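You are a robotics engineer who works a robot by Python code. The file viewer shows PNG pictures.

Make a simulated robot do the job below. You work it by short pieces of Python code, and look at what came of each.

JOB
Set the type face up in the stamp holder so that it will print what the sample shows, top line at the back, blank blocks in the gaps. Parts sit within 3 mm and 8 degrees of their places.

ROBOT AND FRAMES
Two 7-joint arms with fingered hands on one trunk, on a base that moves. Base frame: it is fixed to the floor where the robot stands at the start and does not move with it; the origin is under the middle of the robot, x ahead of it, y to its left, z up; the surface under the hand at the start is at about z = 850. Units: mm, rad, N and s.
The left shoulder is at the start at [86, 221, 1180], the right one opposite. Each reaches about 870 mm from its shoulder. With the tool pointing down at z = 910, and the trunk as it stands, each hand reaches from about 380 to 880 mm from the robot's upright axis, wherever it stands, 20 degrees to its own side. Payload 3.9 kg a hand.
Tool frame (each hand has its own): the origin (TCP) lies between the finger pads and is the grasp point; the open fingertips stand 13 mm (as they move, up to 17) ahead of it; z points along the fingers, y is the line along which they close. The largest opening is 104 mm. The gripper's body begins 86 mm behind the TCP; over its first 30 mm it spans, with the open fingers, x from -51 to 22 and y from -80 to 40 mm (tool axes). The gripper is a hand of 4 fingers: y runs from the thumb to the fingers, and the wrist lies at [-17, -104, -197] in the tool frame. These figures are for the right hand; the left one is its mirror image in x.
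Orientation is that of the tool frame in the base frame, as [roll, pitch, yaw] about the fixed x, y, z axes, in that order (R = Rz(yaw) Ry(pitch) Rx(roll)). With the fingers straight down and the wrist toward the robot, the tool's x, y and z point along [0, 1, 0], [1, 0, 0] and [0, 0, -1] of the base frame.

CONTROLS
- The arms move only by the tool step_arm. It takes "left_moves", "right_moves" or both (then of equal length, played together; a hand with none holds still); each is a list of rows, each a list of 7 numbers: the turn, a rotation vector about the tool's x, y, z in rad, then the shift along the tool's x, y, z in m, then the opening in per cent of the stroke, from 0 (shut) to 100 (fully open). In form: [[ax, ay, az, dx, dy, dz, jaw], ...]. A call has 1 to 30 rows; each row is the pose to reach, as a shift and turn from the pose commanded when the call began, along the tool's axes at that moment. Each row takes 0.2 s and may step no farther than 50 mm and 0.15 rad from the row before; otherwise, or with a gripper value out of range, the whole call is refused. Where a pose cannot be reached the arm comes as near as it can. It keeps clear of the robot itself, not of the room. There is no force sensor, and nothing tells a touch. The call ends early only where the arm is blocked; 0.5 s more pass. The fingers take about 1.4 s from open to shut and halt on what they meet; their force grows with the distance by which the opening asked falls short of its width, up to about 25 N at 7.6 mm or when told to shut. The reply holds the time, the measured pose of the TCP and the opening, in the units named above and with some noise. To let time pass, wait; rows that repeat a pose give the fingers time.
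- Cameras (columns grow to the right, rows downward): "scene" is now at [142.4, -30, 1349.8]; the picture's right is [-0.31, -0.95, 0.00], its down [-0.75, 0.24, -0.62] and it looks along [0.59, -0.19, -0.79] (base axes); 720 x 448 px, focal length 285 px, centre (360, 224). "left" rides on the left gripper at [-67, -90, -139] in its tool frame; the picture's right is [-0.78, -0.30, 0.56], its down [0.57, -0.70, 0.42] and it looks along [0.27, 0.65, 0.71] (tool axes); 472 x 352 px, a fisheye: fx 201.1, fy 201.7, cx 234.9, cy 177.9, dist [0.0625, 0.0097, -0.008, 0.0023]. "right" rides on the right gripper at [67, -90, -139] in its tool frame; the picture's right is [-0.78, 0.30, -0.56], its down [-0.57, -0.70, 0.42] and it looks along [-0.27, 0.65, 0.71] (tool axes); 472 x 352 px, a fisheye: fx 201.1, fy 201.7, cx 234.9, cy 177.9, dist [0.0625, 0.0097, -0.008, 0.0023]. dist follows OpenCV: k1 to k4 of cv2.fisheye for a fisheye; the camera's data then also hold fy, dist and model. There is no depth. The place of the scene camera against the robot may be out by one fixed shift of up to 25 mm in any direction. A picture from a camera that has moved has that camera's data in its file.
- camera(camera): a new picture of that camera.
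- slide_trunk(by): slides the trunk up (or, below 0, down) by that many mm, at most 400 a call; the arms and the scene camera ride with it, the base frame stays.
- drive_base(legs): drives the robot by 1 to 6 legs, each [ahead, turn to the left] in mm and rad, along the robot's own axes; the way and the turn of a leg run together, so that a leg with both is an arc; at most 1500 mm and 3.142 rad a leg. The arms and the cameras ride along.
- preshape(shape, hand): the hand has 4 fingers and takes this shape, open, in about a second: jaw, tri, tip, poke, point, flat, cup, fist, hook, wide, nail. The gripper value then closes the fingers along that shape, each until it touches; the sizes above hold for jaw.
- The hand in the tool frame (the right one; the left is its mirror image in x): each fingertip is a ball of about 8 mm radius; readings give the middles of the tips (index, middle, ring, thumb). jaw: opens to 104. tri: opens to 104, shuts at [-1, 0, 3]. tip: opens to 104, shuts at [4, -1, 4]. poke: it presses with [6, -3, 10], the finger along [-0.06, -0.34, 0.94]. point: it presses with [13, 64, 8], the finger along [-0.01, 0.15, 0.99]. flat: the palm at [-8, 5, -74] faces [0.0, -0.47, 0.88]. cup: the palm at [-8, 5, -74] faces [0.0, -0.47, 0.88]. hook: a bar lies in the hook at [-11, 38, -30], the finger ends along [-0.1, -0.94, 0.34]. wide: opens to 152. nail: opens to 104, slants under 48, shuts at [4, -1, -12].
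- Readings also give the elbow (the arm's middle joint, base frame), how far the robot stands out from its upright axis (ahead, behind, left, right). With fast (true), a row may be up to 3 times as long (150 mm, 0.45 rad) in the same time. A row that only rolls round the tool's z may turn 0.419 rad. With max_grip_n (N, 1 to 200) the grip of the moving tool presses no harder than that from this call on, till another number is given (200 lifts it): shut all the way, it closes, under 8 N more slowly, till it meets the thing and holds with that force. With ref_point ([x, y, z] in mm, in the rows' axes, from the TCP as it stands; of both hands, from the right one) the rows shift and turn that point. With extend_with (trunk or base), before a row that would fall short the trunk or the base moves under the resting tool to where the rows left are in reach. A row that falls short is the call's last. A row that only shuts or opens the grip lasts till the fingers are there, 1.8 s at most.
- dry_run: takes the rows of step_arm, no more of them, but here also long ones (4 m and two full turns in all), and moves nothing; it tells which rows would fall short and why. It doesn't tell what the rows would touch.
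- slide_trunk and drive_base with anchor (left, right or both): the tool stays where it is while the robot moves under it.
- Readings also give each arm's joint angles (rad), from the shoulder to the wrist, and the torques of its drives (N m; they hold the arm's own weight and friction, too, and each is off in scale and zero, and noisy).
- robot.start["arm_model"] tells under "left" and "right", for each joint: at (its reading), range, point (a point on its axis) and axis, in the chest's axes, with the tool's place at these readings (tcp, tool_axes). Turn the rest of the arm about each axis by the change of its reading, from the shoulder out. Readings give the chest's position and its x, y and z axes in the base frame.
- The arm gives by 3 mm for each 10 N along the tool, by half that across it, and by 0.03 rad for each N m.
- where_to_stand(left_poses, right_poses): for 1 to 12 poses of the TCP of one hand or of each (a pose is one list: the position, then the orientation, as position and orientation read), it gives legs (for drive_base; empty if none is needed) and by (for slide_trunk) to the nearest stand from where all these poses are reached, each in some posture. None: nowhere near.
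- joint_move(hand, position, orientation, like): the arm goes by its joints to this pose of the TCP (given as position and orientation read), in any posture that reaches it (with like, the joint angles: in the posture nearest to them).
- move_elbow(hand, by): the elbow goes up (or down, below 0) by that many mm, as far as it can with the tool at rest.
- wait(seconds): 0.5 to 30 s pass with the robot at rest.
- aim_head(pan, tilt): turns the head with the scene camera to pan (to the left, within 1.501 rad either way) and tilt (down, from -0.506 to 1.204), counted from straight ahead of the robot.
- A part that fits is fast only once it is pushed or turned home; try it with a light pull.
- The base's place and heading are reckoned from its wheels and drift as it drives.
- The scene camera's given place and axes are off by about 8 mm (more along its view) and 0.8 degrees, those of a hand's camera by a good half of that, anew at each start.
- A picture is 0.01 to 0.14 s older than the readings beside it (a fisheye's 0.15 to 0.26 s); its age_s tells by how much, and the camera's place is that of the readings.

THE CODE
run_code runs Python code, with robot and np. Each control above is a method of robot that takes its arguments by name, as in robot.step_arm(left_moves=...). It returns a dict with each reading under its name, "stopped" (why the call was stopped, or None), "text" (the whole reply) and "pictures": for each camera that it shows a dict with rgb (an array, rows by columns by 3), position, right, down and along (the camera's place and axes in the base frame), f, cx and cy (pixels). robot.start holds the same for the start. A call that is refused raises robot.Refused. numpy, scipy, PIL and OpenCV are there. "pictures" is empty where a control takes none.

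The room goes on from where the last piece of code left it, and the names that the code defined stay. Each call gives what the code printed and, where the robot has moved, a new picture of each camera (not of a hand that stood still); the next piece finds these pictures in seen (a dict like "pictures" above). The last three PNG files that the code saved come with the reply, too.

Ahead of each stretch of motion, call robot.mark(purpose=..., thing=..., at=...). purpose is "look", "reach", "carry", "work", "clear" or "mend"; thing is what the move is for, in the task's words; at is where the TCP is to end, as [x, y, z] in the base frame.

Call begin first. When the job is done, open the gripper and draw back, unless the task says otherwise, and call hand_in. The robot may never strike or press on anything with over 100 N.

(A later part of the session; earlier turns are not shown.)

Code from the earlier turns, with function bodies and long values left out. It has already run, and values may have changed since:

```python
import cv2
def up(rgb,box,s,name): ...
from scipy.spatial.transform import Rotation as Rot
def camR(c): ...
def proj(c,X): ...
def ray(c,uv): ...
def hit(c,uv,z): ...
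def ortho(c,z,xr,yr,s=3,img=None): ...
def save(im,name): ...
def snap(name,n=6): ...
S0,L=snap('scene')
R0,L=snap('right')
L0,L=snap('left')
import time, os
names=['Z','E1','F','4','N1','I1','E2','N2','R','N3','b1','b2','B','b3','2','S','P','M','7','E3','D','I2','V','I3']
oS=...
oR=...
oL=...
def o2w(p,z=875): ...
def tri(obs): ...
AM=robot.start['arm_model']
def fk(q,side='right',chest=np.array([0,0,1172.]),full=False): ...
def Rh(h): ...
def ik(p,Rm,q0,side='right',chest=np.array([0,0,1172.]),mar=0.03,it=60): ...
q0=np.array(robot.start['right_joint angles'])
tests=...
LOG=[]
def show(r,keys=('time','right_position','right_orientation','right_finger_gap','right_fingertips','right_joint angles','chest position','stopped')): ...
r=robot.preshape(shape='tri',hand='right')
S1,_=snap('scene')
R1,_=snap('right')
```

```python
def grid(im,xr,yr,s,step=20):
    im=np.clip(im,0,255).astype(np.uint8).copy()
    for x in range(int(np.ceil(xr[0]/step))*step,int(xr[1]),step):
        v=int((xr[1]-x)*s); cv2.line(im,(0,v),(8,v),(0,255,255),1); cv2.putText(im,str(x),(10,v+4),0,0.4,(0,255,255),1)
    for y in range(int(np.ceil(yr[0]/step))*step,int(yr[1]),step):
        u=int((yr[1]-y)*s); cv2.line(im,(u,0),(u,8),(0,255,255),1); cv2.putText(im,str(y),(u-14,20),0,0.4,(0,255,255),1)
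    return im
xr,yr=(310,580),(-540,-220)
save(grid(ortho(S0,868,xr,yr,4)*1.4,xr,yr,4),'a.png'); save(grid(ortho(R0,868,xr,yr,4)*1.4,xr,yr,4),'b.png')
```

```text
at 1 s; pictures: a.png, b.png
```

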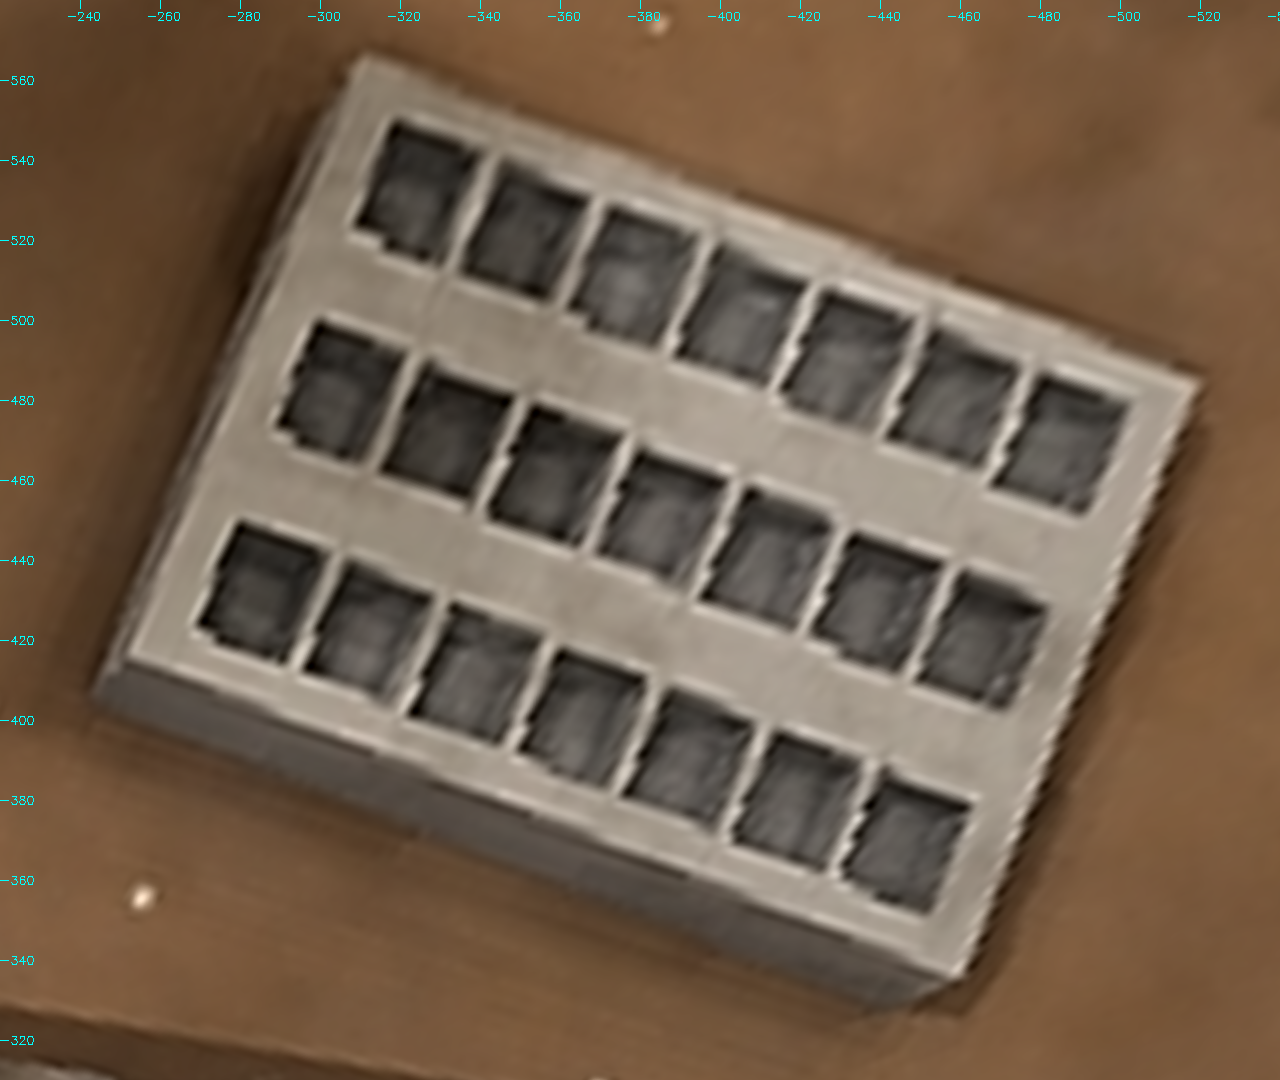

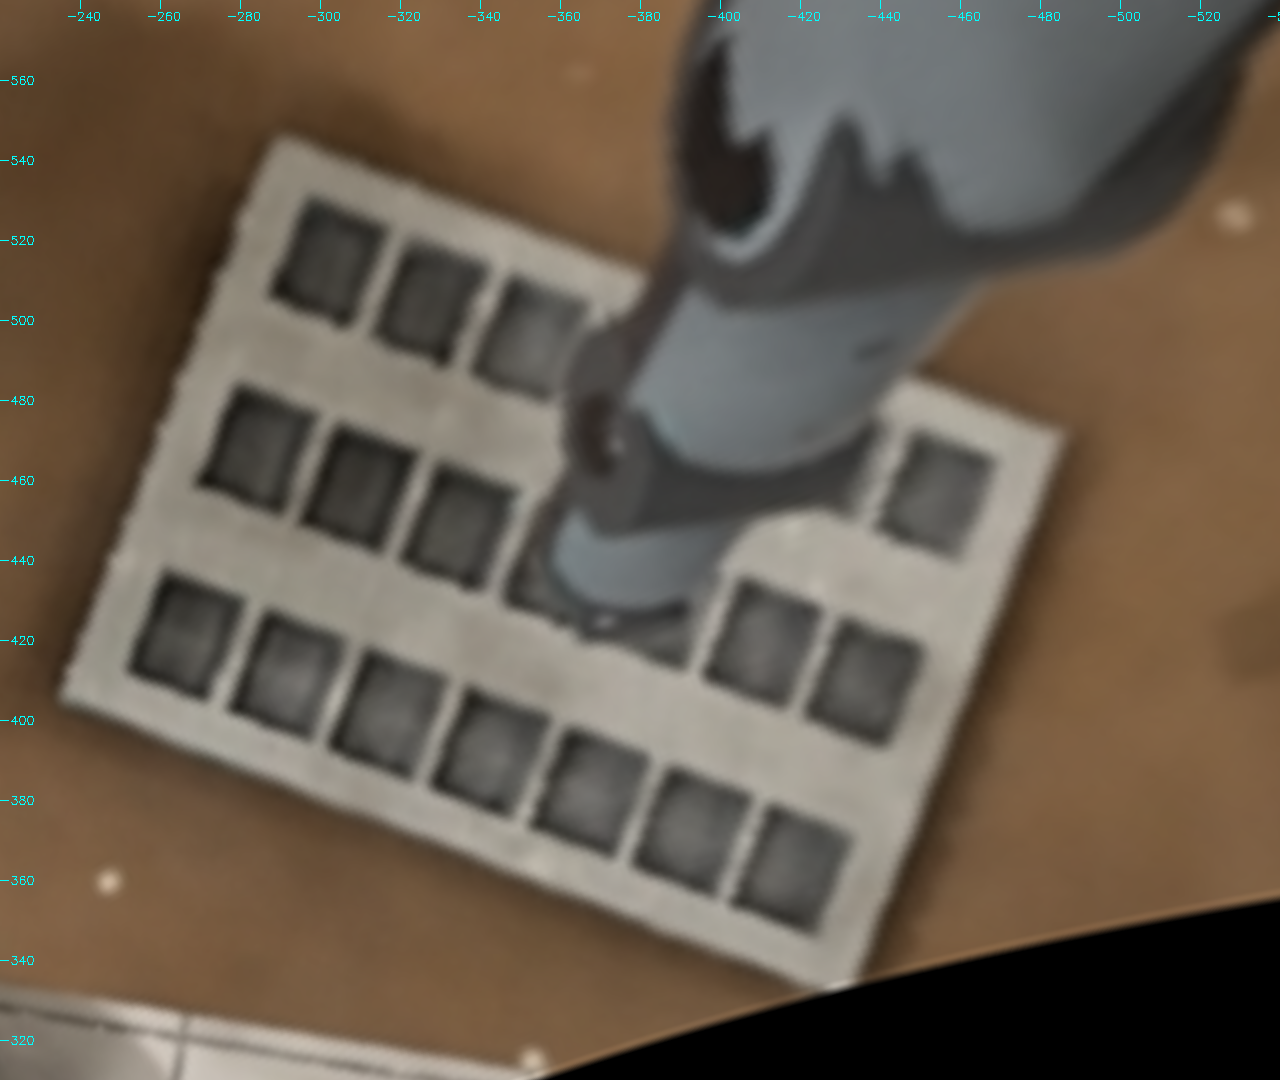

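```python
from scipy.spatial.transform import Slerp
def pose(r,side='right'): return np.array(r[side+'_position'],float),Rot.from_euler('xyz',r[side+'_orientation']).as_matrix()
def heading(Rm): return np.degrees(np.arctan2(Rm[1,1],Rm[0,1]))
ST={'cmdp':np.array([466.7,-281.3,1085.0]),'cmdR':Rh(0),'h':0.0,'jaw':100.,'r':r}
def pct(gap): return float(np.clip(gap/104*100,0,100))
def plan(wps,vmax=44,wmax=0.13,a=22,rad=25,nmin=2):
    """wps: list of (p, heading deg); from the commanded pose. Corner-rounded path with eased speed."""
    pts=[np.r_[ST['cmdp'],ST['h']]]+[np.r_[np.array(p,float),h] for p,h in wps]
    dense=[pts[0]]
    def seg(A,B):
        for t in np.linspace(0,1,41)[1:]: dense.append(A+(B-A)*t)
    cur=pts[0]
    for i in range(1,len(pts)-1):
        A,B,C=pts[i-1],pts[i],pts[i+1]
        la=np.linalg.norm((B-A)[:3]); lc=np.linalg.norm((C-B)[:3]); d=min(rad,la*0.5,lc*0.5)
        P0=B+(A-B)*d/max(la,1e-6); P2=B+(C-B)*d/max(lc,1e-6); seg(cur,P0)
        for t in np.linspace(0,1,21)[1:]: dense.append((1-t)**2*P0+2*t*(1-t)*B+t*t*P2)
        cur=P2
    seg(cur,pts[-1]); D=np.array(dense); dd=np.diff(D,axis=0)
    s=np.r_[0,np.cumsum(np.maximum(np.linalg.norm(dd[:,:3],axis=1),np.radians(np.abs(dd[:,3]))*vmax/wmax)+1e-9)]; Ltot=s[-1]
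    n=nmin
    while True:
        v=np.array([min(vmax,a*(k+0.5),a*0.7*(n-k-0.5)) for k in range(n)])
        if v.sum()>=Ltot: break
        n+=1
    ss=np.cumsum(v)*Ltot/v.sum()
    Q=np.stack([np.interp(ss,s,D[:,j]) for j in range(4)],1)
    return [(q[:3],q[3]) for q in Q]
def torows(seq,jaws,tilt=None):
    rows=[]
    for k,((p,h),j) in enumerate(zip(seq,jaws)):
        Rm=Rh(h)
        rv=Rot.from_matrix(ST['cmdR'].T@Rm).as_rotvec(); d=ST['cmdR'].T@(p-ST['cmdp'])/1000
        rows.append([float(x) for x in np.r_[rv,d,j]])
    return rows
def run(seq,jaws=None,dry=False,**kw):
    if jaws is None: jaws=ST['jaw']
    if np.isscalar(jaws): jaws=[jaws]*len(seq)
    rows=torows(seq,jaws)
    if dry: return robot.dry_run(right_moves=rows)
    r=robot.step_arm(right_moves=rows,**kw); LOG.append(r)
    ST.update(cmdp=np.array(seq[-1][0],float),cmdR=Rh(seq[-1][1]),h=float(seq[-1][1]),jaw=jaws[-1],r=r)
    p,Rm=pose(r)
    print('t',r['time'],'rows',len(rows),'p',p,'err',(p-ST['cmdp']).round(1),'rot err',np.degrees(Rot.from_matrix(Rm@ST['cmdR'].T).as_rotvec()).round(2),'gap',r['right_finger_gap'],'chest',r['chest position'],'STOP' if r['stopped'] else '',r['stopped'] or '')
    if r['stopped']: print(r['text'])
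    return r
VIEWS={}
def look(tag,cams=('right',),n=4):
    out=[]
    for cn in cams:
        c,_=snap(cn,n); c['cam']=cn; c['r']={k:v for k,v in ST['r'].items() if k!='pictures'}; c['tag']=tag; VIEWS[(tag,cn)]=c; out.append(c)
    return out[0] if len(out)==1 else out
for c,cn in ((S0,'scene'),(R0,'right'),(L0,'left')):
    c['cam']=cn; c['r']={k:v for k,v in robot.start.items() if k not in('pictures','arm_model')}; c['tag']='start'; VIEWS[('start',cn)]=c
seq=plan([((611,53,945),-35)])
print(len(seq), run(seq,pct(46),dry=True)['text'])
```

```text
12 every row is in reach
right fingertips at the last pose, as now bent (base frame): [[666.0, 28.0, 943.0], [654.0, 9.0, 942.0], [588.0, 32.0, 997.0], [562.0, 87.0, 945.0]]
at 1 s; pictures: scene
```

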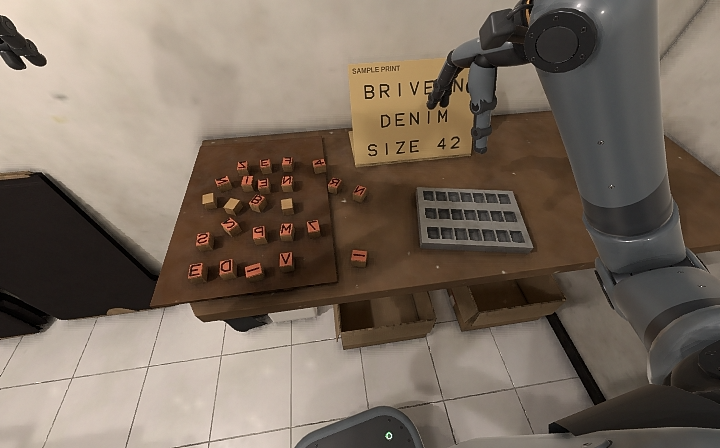

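```python
robot.mark(purpose='reach',thing='type block B',at=[611,53,880])
r=run(seq,pct(46)); show(r)
Rc,Sc=look('hB',('right','scene'))
up(np.clip(Rc['rgb']*1.2,0,255).astype(np.uint8),(60,20,420,352),4,'a.png')
up(np.clip(Sc['rgb']*1.2,0,255).astype(np.uint8),(330,40,560,270),4,'b.png')
p,Rm=pose(r); print(Rm.T@(Rc['position']-p), camR(Rc)@Rm)
p,Rm=pose(robot.start); print(Rm.T@(R0['position']-p), camR(R0)@Rm)
```

```text
t 3.8 rows 12 p [611.1  53.5 946.4] err [0.1 0.5 1.4] rot err [-0.24  0.06  0.23] gap 46.2 chest [1.7, 0.3, 1170.2]  
{'time': 3.8, 'right_position': [611.1, 53.5, 946.4], 'right_orientation': [3.14, 0.004, 0.964], 'right_finger_gap': 46.2, 'right_fingertips': [[9.4, 30.9, 4.0], [-11.1, 31.3, 4.6], [-30.5, -5.5, -54.8], [-0.3, -31.6, 3.3]], 'right_joint angles': [1.223, 0.279, -1.141, 1.468, 0.599, -1.862, 1.834], 'chest position': [1.7, 0.3, 1170.2], 'stopped': None}
[  66.42272816  -87.7815378  -138.20677554] [[-0.77500414  0.29810999 -0.55713037]
 [-0.5744526  -0.69985077  0.42458713]
 [-0.26332902  0.64901427  0.71369357]]
[  65.52950429  -88.32864946 -140.440855  ] [[-0.77546332  0.29840403 -0.55632545]
 [-0.57365796 -0.70111891  0.4235839 ]
 [-0.2637835   0.64757245  0.71493226]]
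at 4 s; pictures: scene, right, a.png, b.png
```

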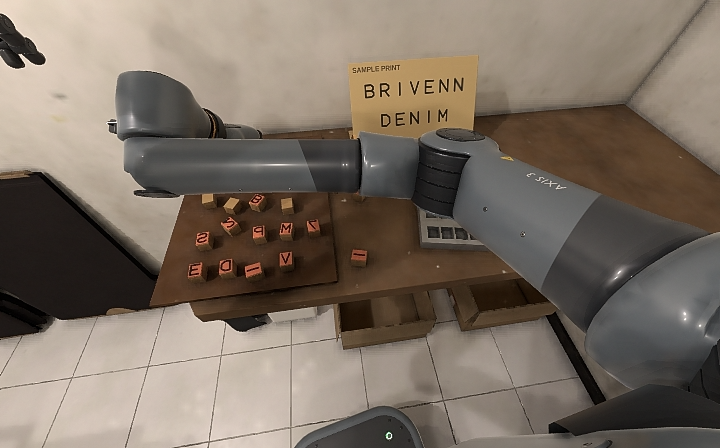

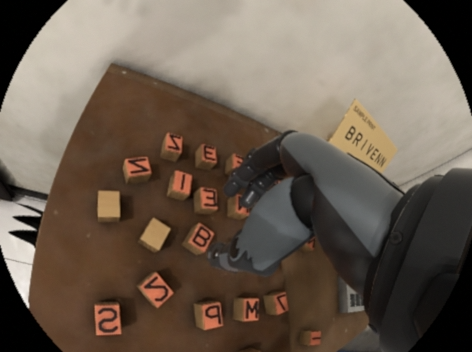

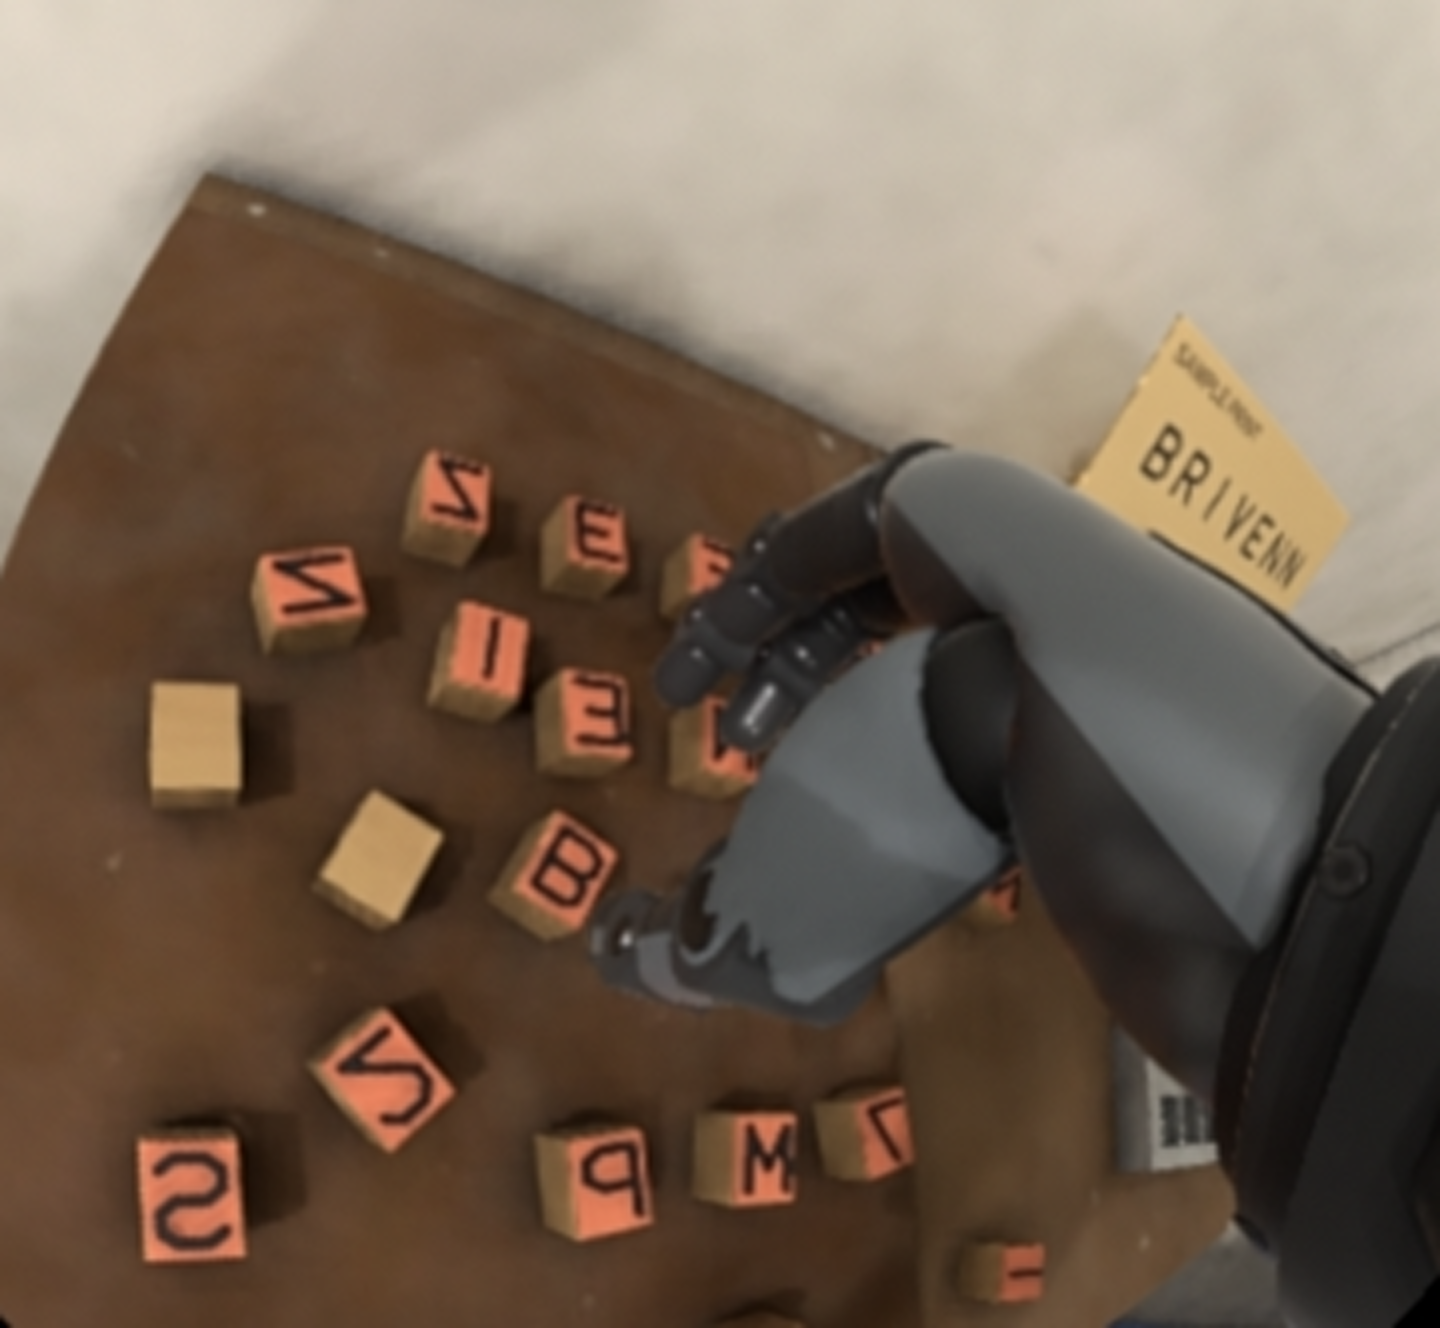

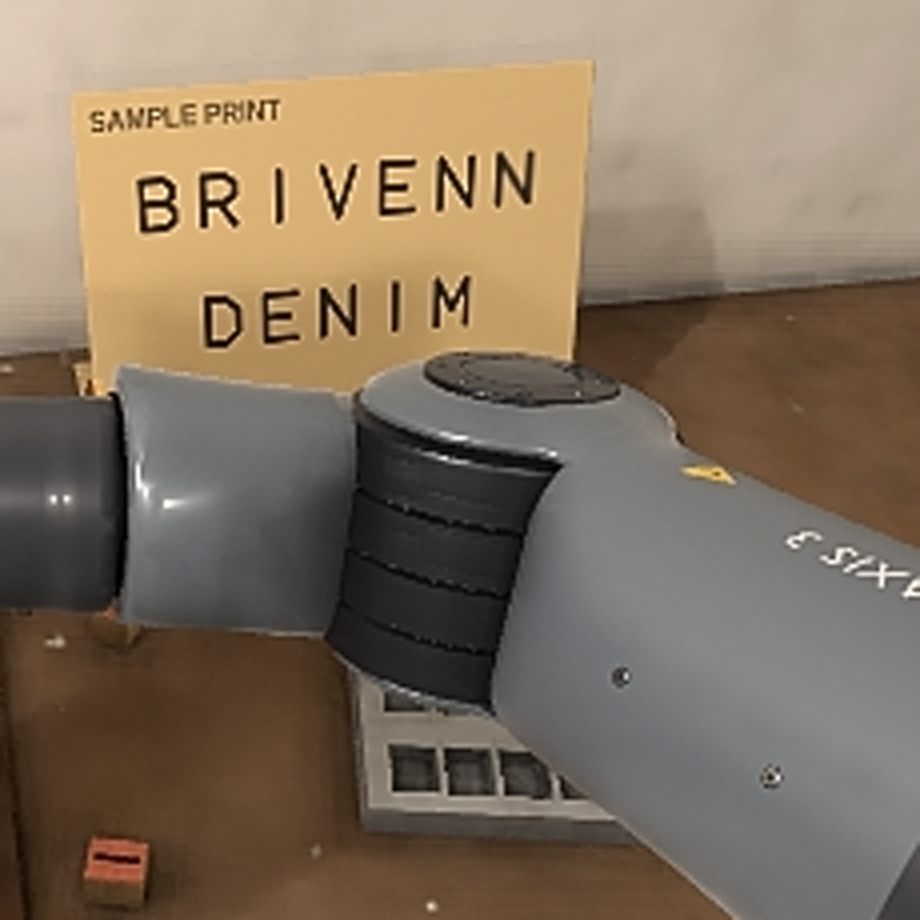

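```python
xr,yr=(480,760),(-80,210)
save(grid(ortho(Rc,880,xr,yr,4.5)*1.2,xr,yr,4.5),'a.png')
im=Rc['rgb']
up(np.clip(im*1.3,0,255).astype(np.uint8),(130,200,230,310),12,'b.png')
```

```text
at 4 s; pictures: a.png, b.png
```

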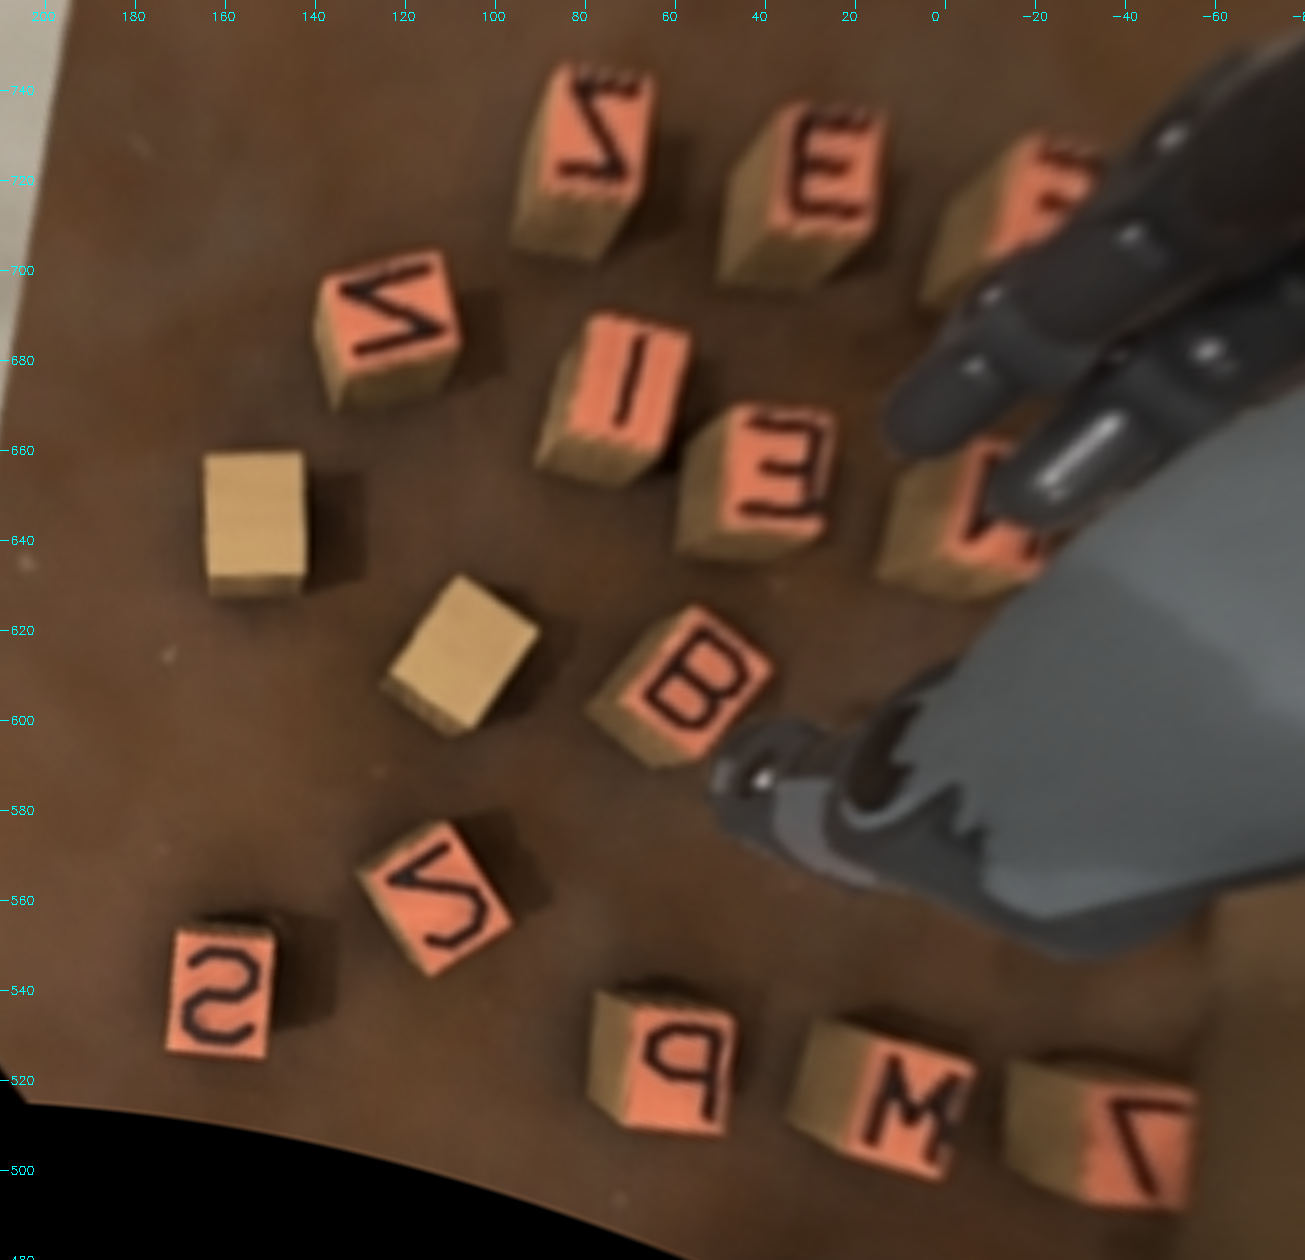

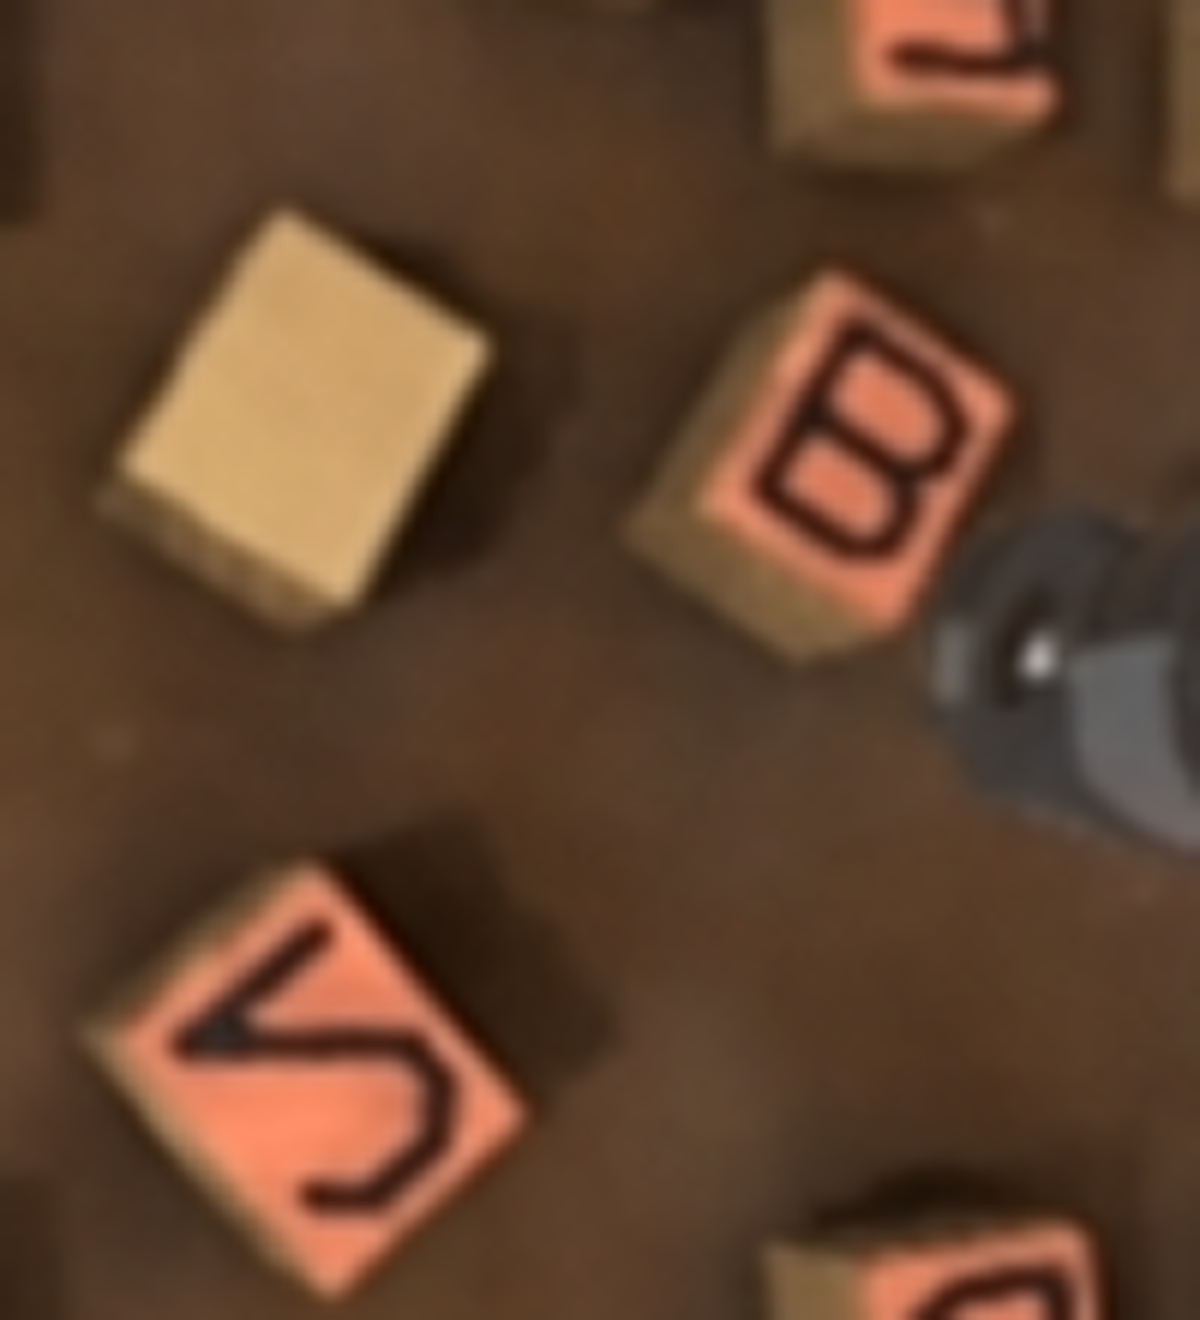

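```python
from scipy.special import ndtr
FONT={'B':[[(0,0),(0,6),(3,6),(4,5),(4,4),(3,3),(0,3)],[(3,3),(4,2),(4,1),(3,0),(0,0)]],
'S':[[(4,5),(3,6),(1,6),(0,5),(0,4),(1,3),(3,3),(4,2),(4,1),(3,0),(1,0),(0,1)]],
'2':[[(0,5),(1,6),(3,6),(4,5),(4,4),(0,0),(4,0)]],'M':[[(0,0),(0,6),(2,2.5),(4,6),(4,0)]],'N':[[(0,0),(0,6),(4,0),(4,6)]],
'E':[[(4,6),(0,6),(0,0),(4,0)],[(0,3),(3,3)]],'F':[[(4,6),(0,6),(0,0)],[(0,3),(3,3)]],'I':[[(2,0),(2,6)]],'Z':[[(0,6),(4,6),(0,0),(4,0)]],'V':[[(0,6),(2,0),(4,6)]],
'D':[[(0,0),(0,6),(2.5,6),(4,4.5),(4,1.5),(2.5,0),(0,0)]],'R':[[(0,0),(0,6),(3,6),(4,5),(4,4),(3,3),(0,3)],[(2,3),(4,0)]],
'P':[[(0,0),(0,6),(3,6),(4,5),(4,4),(3,3),(0,3)]],'4':[[(3,0),(3,6),(0,2),(4,2)]],'7':[[(0,6),(4,6),(1.5,0)]],'b':[]}
# block frame: origin top centre, x = letter up, y = left as seen from above (= letter's right, mirrored), z up
BD=dict(L=28.,W=22.,H=22.,gx=3.3,gy=3.4,sw=2.0,gh=0.6)
def gsegs(ch,d):
    S=[]
    for pl in FONT[ch]:
        q=[((b-3)*d['gx'],(a-2)*d['gy']) for a,b in pl]; S+=[(q[i],q[i+1]) for i in range(len(q)-1)]
    return np.array(S,float).reshape(-1,2,2)
SIG={'right':0.85,'left':1.0,'scene':0.55}
def roi_rays(c,box,ss=2):
    x0,y0,x1,y1=box; u=x0+(np.arange((x1-x0)*ss)+0.5)/ss-0.5; v=y0+(np.arange((y1-y0)*ss)+0.5)/ss-0.5
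    U,V=np.meshgrid(u,v); return ray(c,np.stack([U,V],-1))
def blurdown(A,sig,ss=2):
    A=cv2.GaussianBlur(A.astype(np.float32),(0,0),sig*ss); return cv2.resize(A,(A.shape[1]//ss,A.shape[0]//ss),interpolation=cv2.INTER_AREA)
def polycov(D,o,P,f,soft=0.3):
    cen=P.mean(0)-o; cov=1.
    for i in range(len(P)):
        n=np.cross(P[i]-o,P[(i+1)%len(P)]-o); n/=np.linalg.norm(n)+1e-12
        if n@cen<0: n=-n
        cov=cov*np.clip((D@n)*f/(2*soft)+0.5,0,1)
    return cov
def bcorners(d,H=None):
    l,w=d['L']/2,d['W']/2; H=d['H'] if H is None else H
    T=np.array([[l,w,0],[l,-w,0],[-l,-w,0],[-l,w,0]]); return T,T-[0,0,H]
def blayers(c,D,t,Rm,ch,d,H=None):
    o=Rm.T@(c['position']-t); Dl=D@Rm; T,Bt=bcorners(d,H); f=c['f']
    top=polycov(Dl,o,T,f); Ls=[]
    for i in range(4):
        j=(i+1)%4; m=(T[i]+T[j])/2; n=m/np.linalg.norm(m)
        Ls.append(polycov(Dl,o,np.array([T[i],T[j],Bt[j],Bt[i]]),f) if (o-m)@n>0.5 else np.zeros(D.shape[:2]))
    g=np.zeros(D.shape[:2]); S=gsegs(ch,d)
    if len(S):
        for gh in (0.,2*d['gh']):
            tt=(gh-o[2])/Dl[...,2]; X=o[0]+Dl[...,0]*tt; Y=o[1]+Dl[...,1]*tt; dist=np.full(X.shape,1e9)
            for a,b in S:
                e=b-a; s=np.clip(((X-a[0])*e[0]+(Y-a[1])*e[1])/(e@e),0,1); dist=np.minimum(dist,np.hypot(X-a[0]-s*e[0],Y-a[1]-s*e[1]))
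            g=np.maximum(g,np.clip((d['sw']/2-dist)*f/np.linalg.norm(o)/0.6+0.5,0,1))
    return [top*(1-g),g]+[l*(1-g) for l in Ls]
def Rz(h): return Rot.from_euler('z',h,degrees=True).as_matrix()
class BFit:
    def __init__(s,c,t,Rm,ch,d=None,H=None,mask=None,pad=3):
        s.c,s.ch,s.d,s.H=c,ch,dict(BD if d is None else d),H
        T,Bt=bcorners(s.d,H); uv=proj(c,np.r_[T,Bt]@Rm.T+t); h,w=c['rgb'].shape[:2]
        s.box=(max(int(uv[:,0].min())-pad-4,0),max(int(uv[:,1].min())-pad-4,0),min(int(uv[:,0].max())+pad+6,w),min(int(uv[:,1].max())+pad+6,h))
        x0,y0,x1,y1=s.box; s.D=roi_rays(c,s.box); s.I=c['rgb'][y0:y1,x0:x1].astype(float); s.sig=SIG[c['cam']]
        s.ext=np.ones(s.I.shape[:2],bool) if mask is None else mask[y0:y1,x0:x1]
        cen=uv.mean(0); V,U=np.mgrid[y0:y1,x0:x1]; ang=np.arctan2(V-cen[1],U-cen[0]); K=10
        s.sec=np.stack([np.clip(1-np.abs((ang-2*np.pi*k/K+np.pi)%(2*np.pi)-np.pi)*K/2/np.pi,0,1) for k in range(K)],-1)
        s.U=(U-cen[0])/15; s.V=(V-cen[1])/15; s.pad=pad; s.setmask(t,Rm)
    def lay(s,t,Rm,d=None): return np.stack([blurdown(l,s.sig) for l in blayers(s.c,s.D,t,Rm,s.ch,d or s.d,s.H)],-1)
    def setmask(s,t,Rm):
        A=s.lay(t,Rm).sum(-1)>0.5; s.m=(cv2.dilate(A.astype(np.uint8),cv2.getStructuringElement(cv2.MORPH_ELLIPSE,(2*s.pad+1,)*2))>0)&s.ext; s.w=np.ones(s.m.sum())
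    def res(s,t,Rm,d=None,full=False):
        A=s.lay(t,Rm,d); bg=1-A.sum(-1,keepdims=True)
        A=np.concatenate([A,A[...,:1]*s.U[...,None],A[...,:1]*s.V[...,None],bg*s.sec],-1); a=A[s.m]*s.w[:,None]; y=s.I[s.m]*s.w[:,None]
        co=np.linalg.solve(a.T@a+1e-3*np.eye(a.shape[1]),a.T@y)
        if full: return A@co
        return y-a@co
    def reweight(s,t,Rm,d=None,k=12.):
        e=np.linalg.norm((s.res(t,Rm,d,True)-s.I)[s.m],axis=1); s.w=1/np.sqrt(1+(e/k)**2); s.e=e
def gn(fun,x,steps,it=8,cb=None,tol=0.02,lim=8):
    x=np.array(x,float); steps=np.array(steps,float)
    for k in range(it):
        if cb: cb(x,k)
        r0=fun(x); J=np.stack([(fun(x+np.eye(len(x))[i]*steps[i])-r0) for i in range(len(x))],1)
        Hs=J.T@J; dx=-np.linalg.solve(Hs+1e-6*np.trace(Hs)/len(x)*np.eye(len(x)),J.T@r0); dx*=min(1,lim/max(np.abs(dx).max(),1e-9)); x=x+dx*steps
        if np.abs(dx).max()<tol and k>1: break
    return x,Hs
def fitflat(c,xyzh,ch,mask=None,it=12,H=None):
    z=xyzh[2]; F=BFit(c,np.array(xyzh[:3],float),Rz(xyzh[3]),ch,mask=mask,H=H)
    def P(x): return np.array([x[0],x[1],z]),Rz(x[2])
    def cb(x,k):
        if k in(2,4,6): F.setmask(*P(x))
        if k>=2: F.reweight(*P(x))
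    x,_=gn(lambda x:F.res(*P(x)).ravel(),[xyzh[0],xyzh[1],xyzh[3]],[0.2,0.2,0.7],it,cb)
    F.reweight(*P(x)); F.pose=P(x)
    return np.array([x[0],x[1],z,x[2]]),float(np.sqrt(np.mean(np.minimum(F.e,40)**2))),F
def panel(F,S=5,size=220):
    M=F.res(*F.pose,full=True); M[~F.m]*=0.3
    return np.vstack([cv2.resize(np.clip(a*1.3,0,255).astype(np.uint8),(size,size),interpolation=cv2.INTER_CUBIC) for a in (F.I,M)])
def sheet(ps,name,n=6):
    ps=ps+[np.zeros_like(ps[0])]*(-len(ps)%n); save(np.vstack([np.hstack(ps[i:i+n]) for i in range(0,len(ps),n)]),name)
def o3(u,v): return 760-v/4.5,210-u/4.5
init={'Z':(598,130,-7),'E1':(827,170,173),'N1':(390,307,104),'I1':(631,381,-11),'E2':(778,468,-6),'b1':(256,513,2),'b2':(464,652,-35),'B':(697,685,143),'2':(441,899,-147),'S':(221,992,-5),'P':(680,1070,-7),'M':(912,1105,-17),'7':(1140,1147,-4)}
t0=time.time(); FB={}; ps=[]
for n,(u,v,h) in init.items():
    x,e,F=fitflat(Rc,[*o3(u,v),880,h],n[0]); FB[n]=(x,F); print(n,x.round(1),round(e,1)); ps.append(panel(F))
print(time.time()-t0); sheet(ps,'a.png')
```

```text
Z [731.   77.3 880.   -8. ] 10.1
E1 [722.7  26.4 880.  174.4] 8.6
N1 [690.8 123.  880.  103.9] 13.7
I1 [674.8  70.4 880.  -14.3] 9.9
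E2 [655.7  37.3 880.   -5.7] 12.7
b1 [645.8 153.4 880.    1.6] 10.4
b2 [614.8 107.  880.  -34.7] 10.1
B [608.2  55.3 880.  141. ] 13.3
2 [ 560.5  112.5  880.  -146.8] 17.3
S [539.  161.  880.   -5.2] 18.2
P [521.6  59.1 880.   -4.4] 13.7
M [513.6   8.1 880.  -16.3] 14.9
7 [505.1 -43.4 880.   -2.2] 10.7
5.495089769363403
at 4 s; pictures: a.png
```

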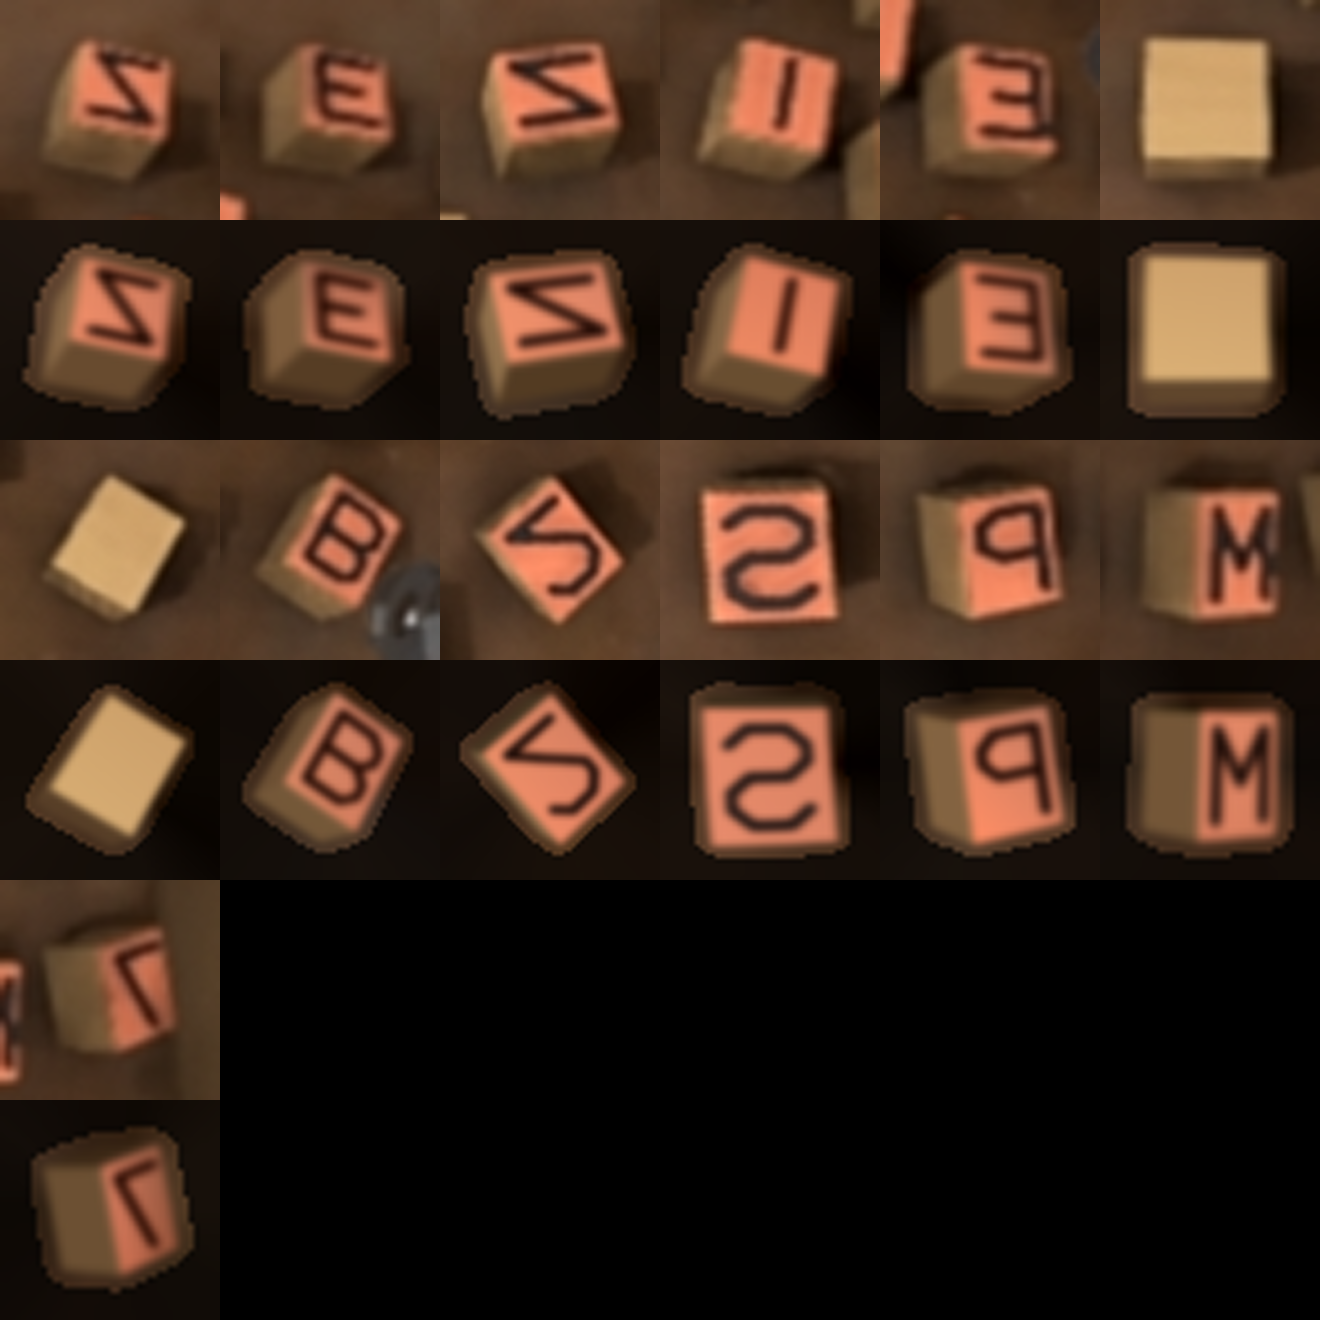

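```python
keys=['L','W','H','gx','gy','sw','gh']
use=['Z','E1','N1','I1','E2','B','2','S','P','M']
for rep in range(3):
    def fun(x):
        d=dict(zip(keys,x[:7])); out=[]
        for n in use:
            F=FB[n][1]; F.sig=x[7]; out.append(F.res(*F.pose,d).ravel())
        return np.concatenate(out)
    x,_=gn(fun,[BD[k] for k in keys]+[SIG['right']],[.2,.2,.4,.03,.03,.1,.1,.03],it=5)
    BD.update(zip(keys,x[:7])); SIG['right']=x[7]; print({k:round(v,2) for k,v in BD.items()},SIG)
    es=[]
    for n in FB:
        xx,e,F=fitflat(Rc,FB[n][0],n[0],it=7); FB[n]=(xx,F); es.append(round(e,1))
    print(es)
for n in('b1','b2'):
    F=FB[n][1]
    x,_=gn(lambda x:F.res(*F.pose,dict(BD,L=x[0],W=x[1],H=x[2])).ravel(),[28,22,20],[.2,.2,.4]); print(n,x)
sheet([panel(FB[n][1]) for n in list(FB)[:12]],'a.png')
```

```text
{'L': np.float64(27.2), 'W': np.float64(21.77), 'H': np.float64(20.99), 'gx': np.float64(3.24), 'gy': np.float64(3.46), 'sw': np.float64(2.26), 'gh': np.float64(0.72)} {'right': np.float64(0.8418029629085055), 'left': 1.0, 'scene': 0.55}
[8.7, 7.9, 10.4, 8.6, 10.5, 8.3, 7.4, 11.4, 15.0, 14.8, 12.0, 12.6, 9.3]
{'L': np.float64(26.85), 'W': np.float64(21.69), 'H': np.float64(20.8), 'gx': np.float64(3.2), 'gy': np.float64(3.49), 'sw': np.float64(2.32), 'gh': np.float64(0.82)} {'right': np.float64(0.8222502743444435), 'left': 1.0, 'scene': 0.55}
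[8.4, 7.7, 9.4, 8.5, 9.8, 8.2, 7.0, 10.7, 13.9, 13.2, 11.1, 11.8, 8.9]
{'L': np.float64(26.66), 'W': np.float64(21.67), 'H': np.float64(20.75), 'gx': np.float64(3.17), 'gy': np.float64(3.5), 'sw': np.float64(2.32), 'gh': np.float64(0.89)} {'right': np.float64(0.8093402445521135), 'left': 1.0, 'scene': 0.55}
[8.4, 7.8, 9.1, 8.5, 9.6, 8.4, 7.0, 10.4, 13.1, 12.7, 10.9, 11.4, 8.8]
b1 [26.8889376  21.81367449 18.27434214]
b2 [26.76619662 21.67775063 18.12038703]
at 4 s; pictures: a.png
```

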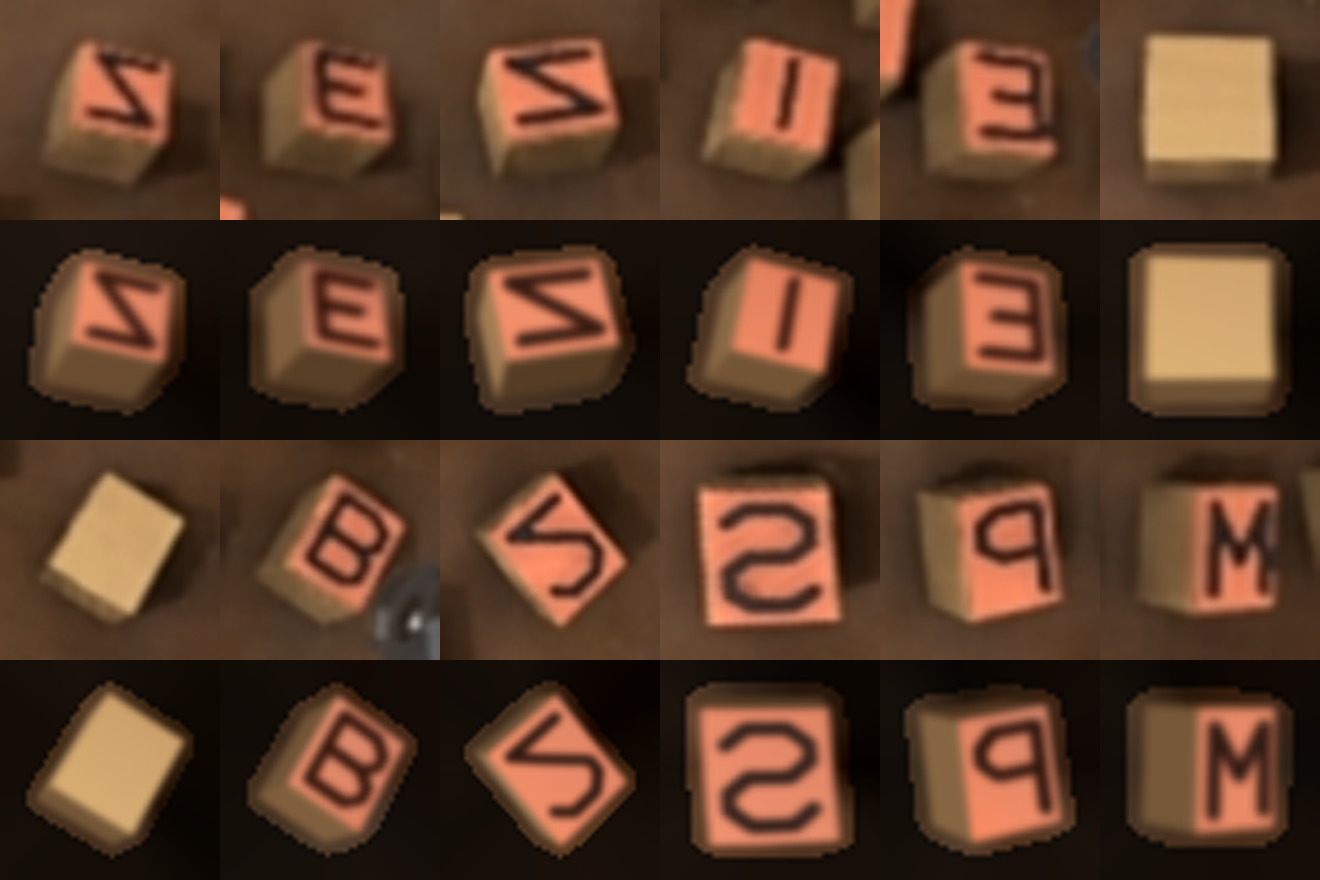

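```python
HB=18.2
H0={'Z':-8,'E1':174,'F':-15,'4':92,'N1':104,'I1':-14,'E2':-6,'N2':-10,'R':-40,'N3':-42,'b1':2,'b2':-35,'B':141,'b3':-3,'2':-147,'S':-5,'P':-4,'M':-16,'7':-2,'E3':-3,'D':-4,'I2':94,'V':-7,'I3':66}
ontable={'R','N3','I3'}
def ztop(n): return (871 if n in ontable else 880)-(2.5 if n[0]=='b' else 0)
oL.update({'Z':(355,10),'E1':(460,28),'F':(563,45)})
OBS={}  # (view,cam,name)->uv of top centre, heading
for n in FB:
    if n!='7': OBS[(('hB','right'),n)]=(proj(Rc,FB[n][0][:3]),FB[n][0][3])
scn_px={'Z':(170+435/6,140+150/6),'E1':(170+568/6,140+137/6),'F':(170+703/6,140+125/6)}
for c,o,fn in((S0,oS,'a.png'),(R0,oR,'b.png'),(L0,oL,'c.png')):
    ps=[]; line=[]
    for n in names:
        if n in o: uv=proj(c,o2w(o[n]))
        elif c is S0: uv=np.array(scn_px[n])-0.5
        else: continue
        X=hit(c,uv,ztop(n)); res=[]
        for dh in ((0,180) if n[0] in 'EF4RB2PM7DV' else (0,)):
            res.append(fitflat(c,[*X,H0[n]+dh],n[0],it=8,H=HB if n[0]=='b' else None))
        b=int(np.argmin([q[1] for q in res])); x,e,F=res[b]; OBS[(('start',c['cam']),n)]=(proj(c,x[:3]),x[3])
        line.append(f"{n}:{x[3]:.0f}({'/'.join('%.1f'%q[1] for q in res)})"); ps.append(panel(F,size=160))
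    print(c['cam'],' '.join(line)); sheet(ps,fn,8)
```

```text
scene Z:-8(21.6) E1:176(19.8/20.3) F:-18(18.5/19.3) 4:87(18.3/20.2) N1:103(19.1) I1:-15(19.5) E2:-7(20.3/21.0) N2:-16(21.6) R:-40(19.8/22.6) N3:-42(17.2) b1:1(18.5) b2:-36(20.5) B:140(20.8/21.3) b3:-4(17.9) 2:-148(22.5/24.5) S:-6(20.3) P:-3(20.6/22.8) M:-18(20.9/22.1) 7:-3(20.6/21.4) E3:175(22.7/21.3) D:-3(23.3/23.7) I2:93(20.0) V:-10(20.7/21.3) I3:64(16.3)
right Z:-9(7.2) E1:176(6.1/11.7) F:-19(6.7/12.2) 4:88(6.0/13.1) N1:102(10.5) I1:-14(16.1) E2:-6(8.8/16.4) N2:-17(8.4) R:-40(7.6/13.8) N3:-42(6.4) b1:1(9.8) b2:-35(12.6) B:143(9.9/11.1) b3:-5(7.9) 2:-149(8.2/16.5) S:-5(8.0) P:-5(8.2/17.2) M:-17(9.5/14.3) 7:-3(7.0/15.5) V:-9(7.4/17.7) I3:65(7.4)
left Z:-9(4.2) E1:176(5.3/9.6) F:-15(4.4/7.6) 4:89(3.9/11.6) N1:103(5.1) I1:-13(6.1) E2:-6(5.4/12.3) N2:-16(4.8) R:-38(7.4/10.4) N3:-42(5.6) b1:2(5.9) b2:-36(6.1) B:141(6.1/9.6) b3:-5(6.6) 2:-147(6.5/16.4) S:-5(5.6) P:-5(5.3/13.7) M:-16(5.9/12.2) 7:-4(4.9/15.1) E3:175(15.9/7.1) D:-4(6.3/12.3) I2:94(4.7) V:-8(6.6/16.9)
at 4 s; pictures: a.png, b.png, c.png
```

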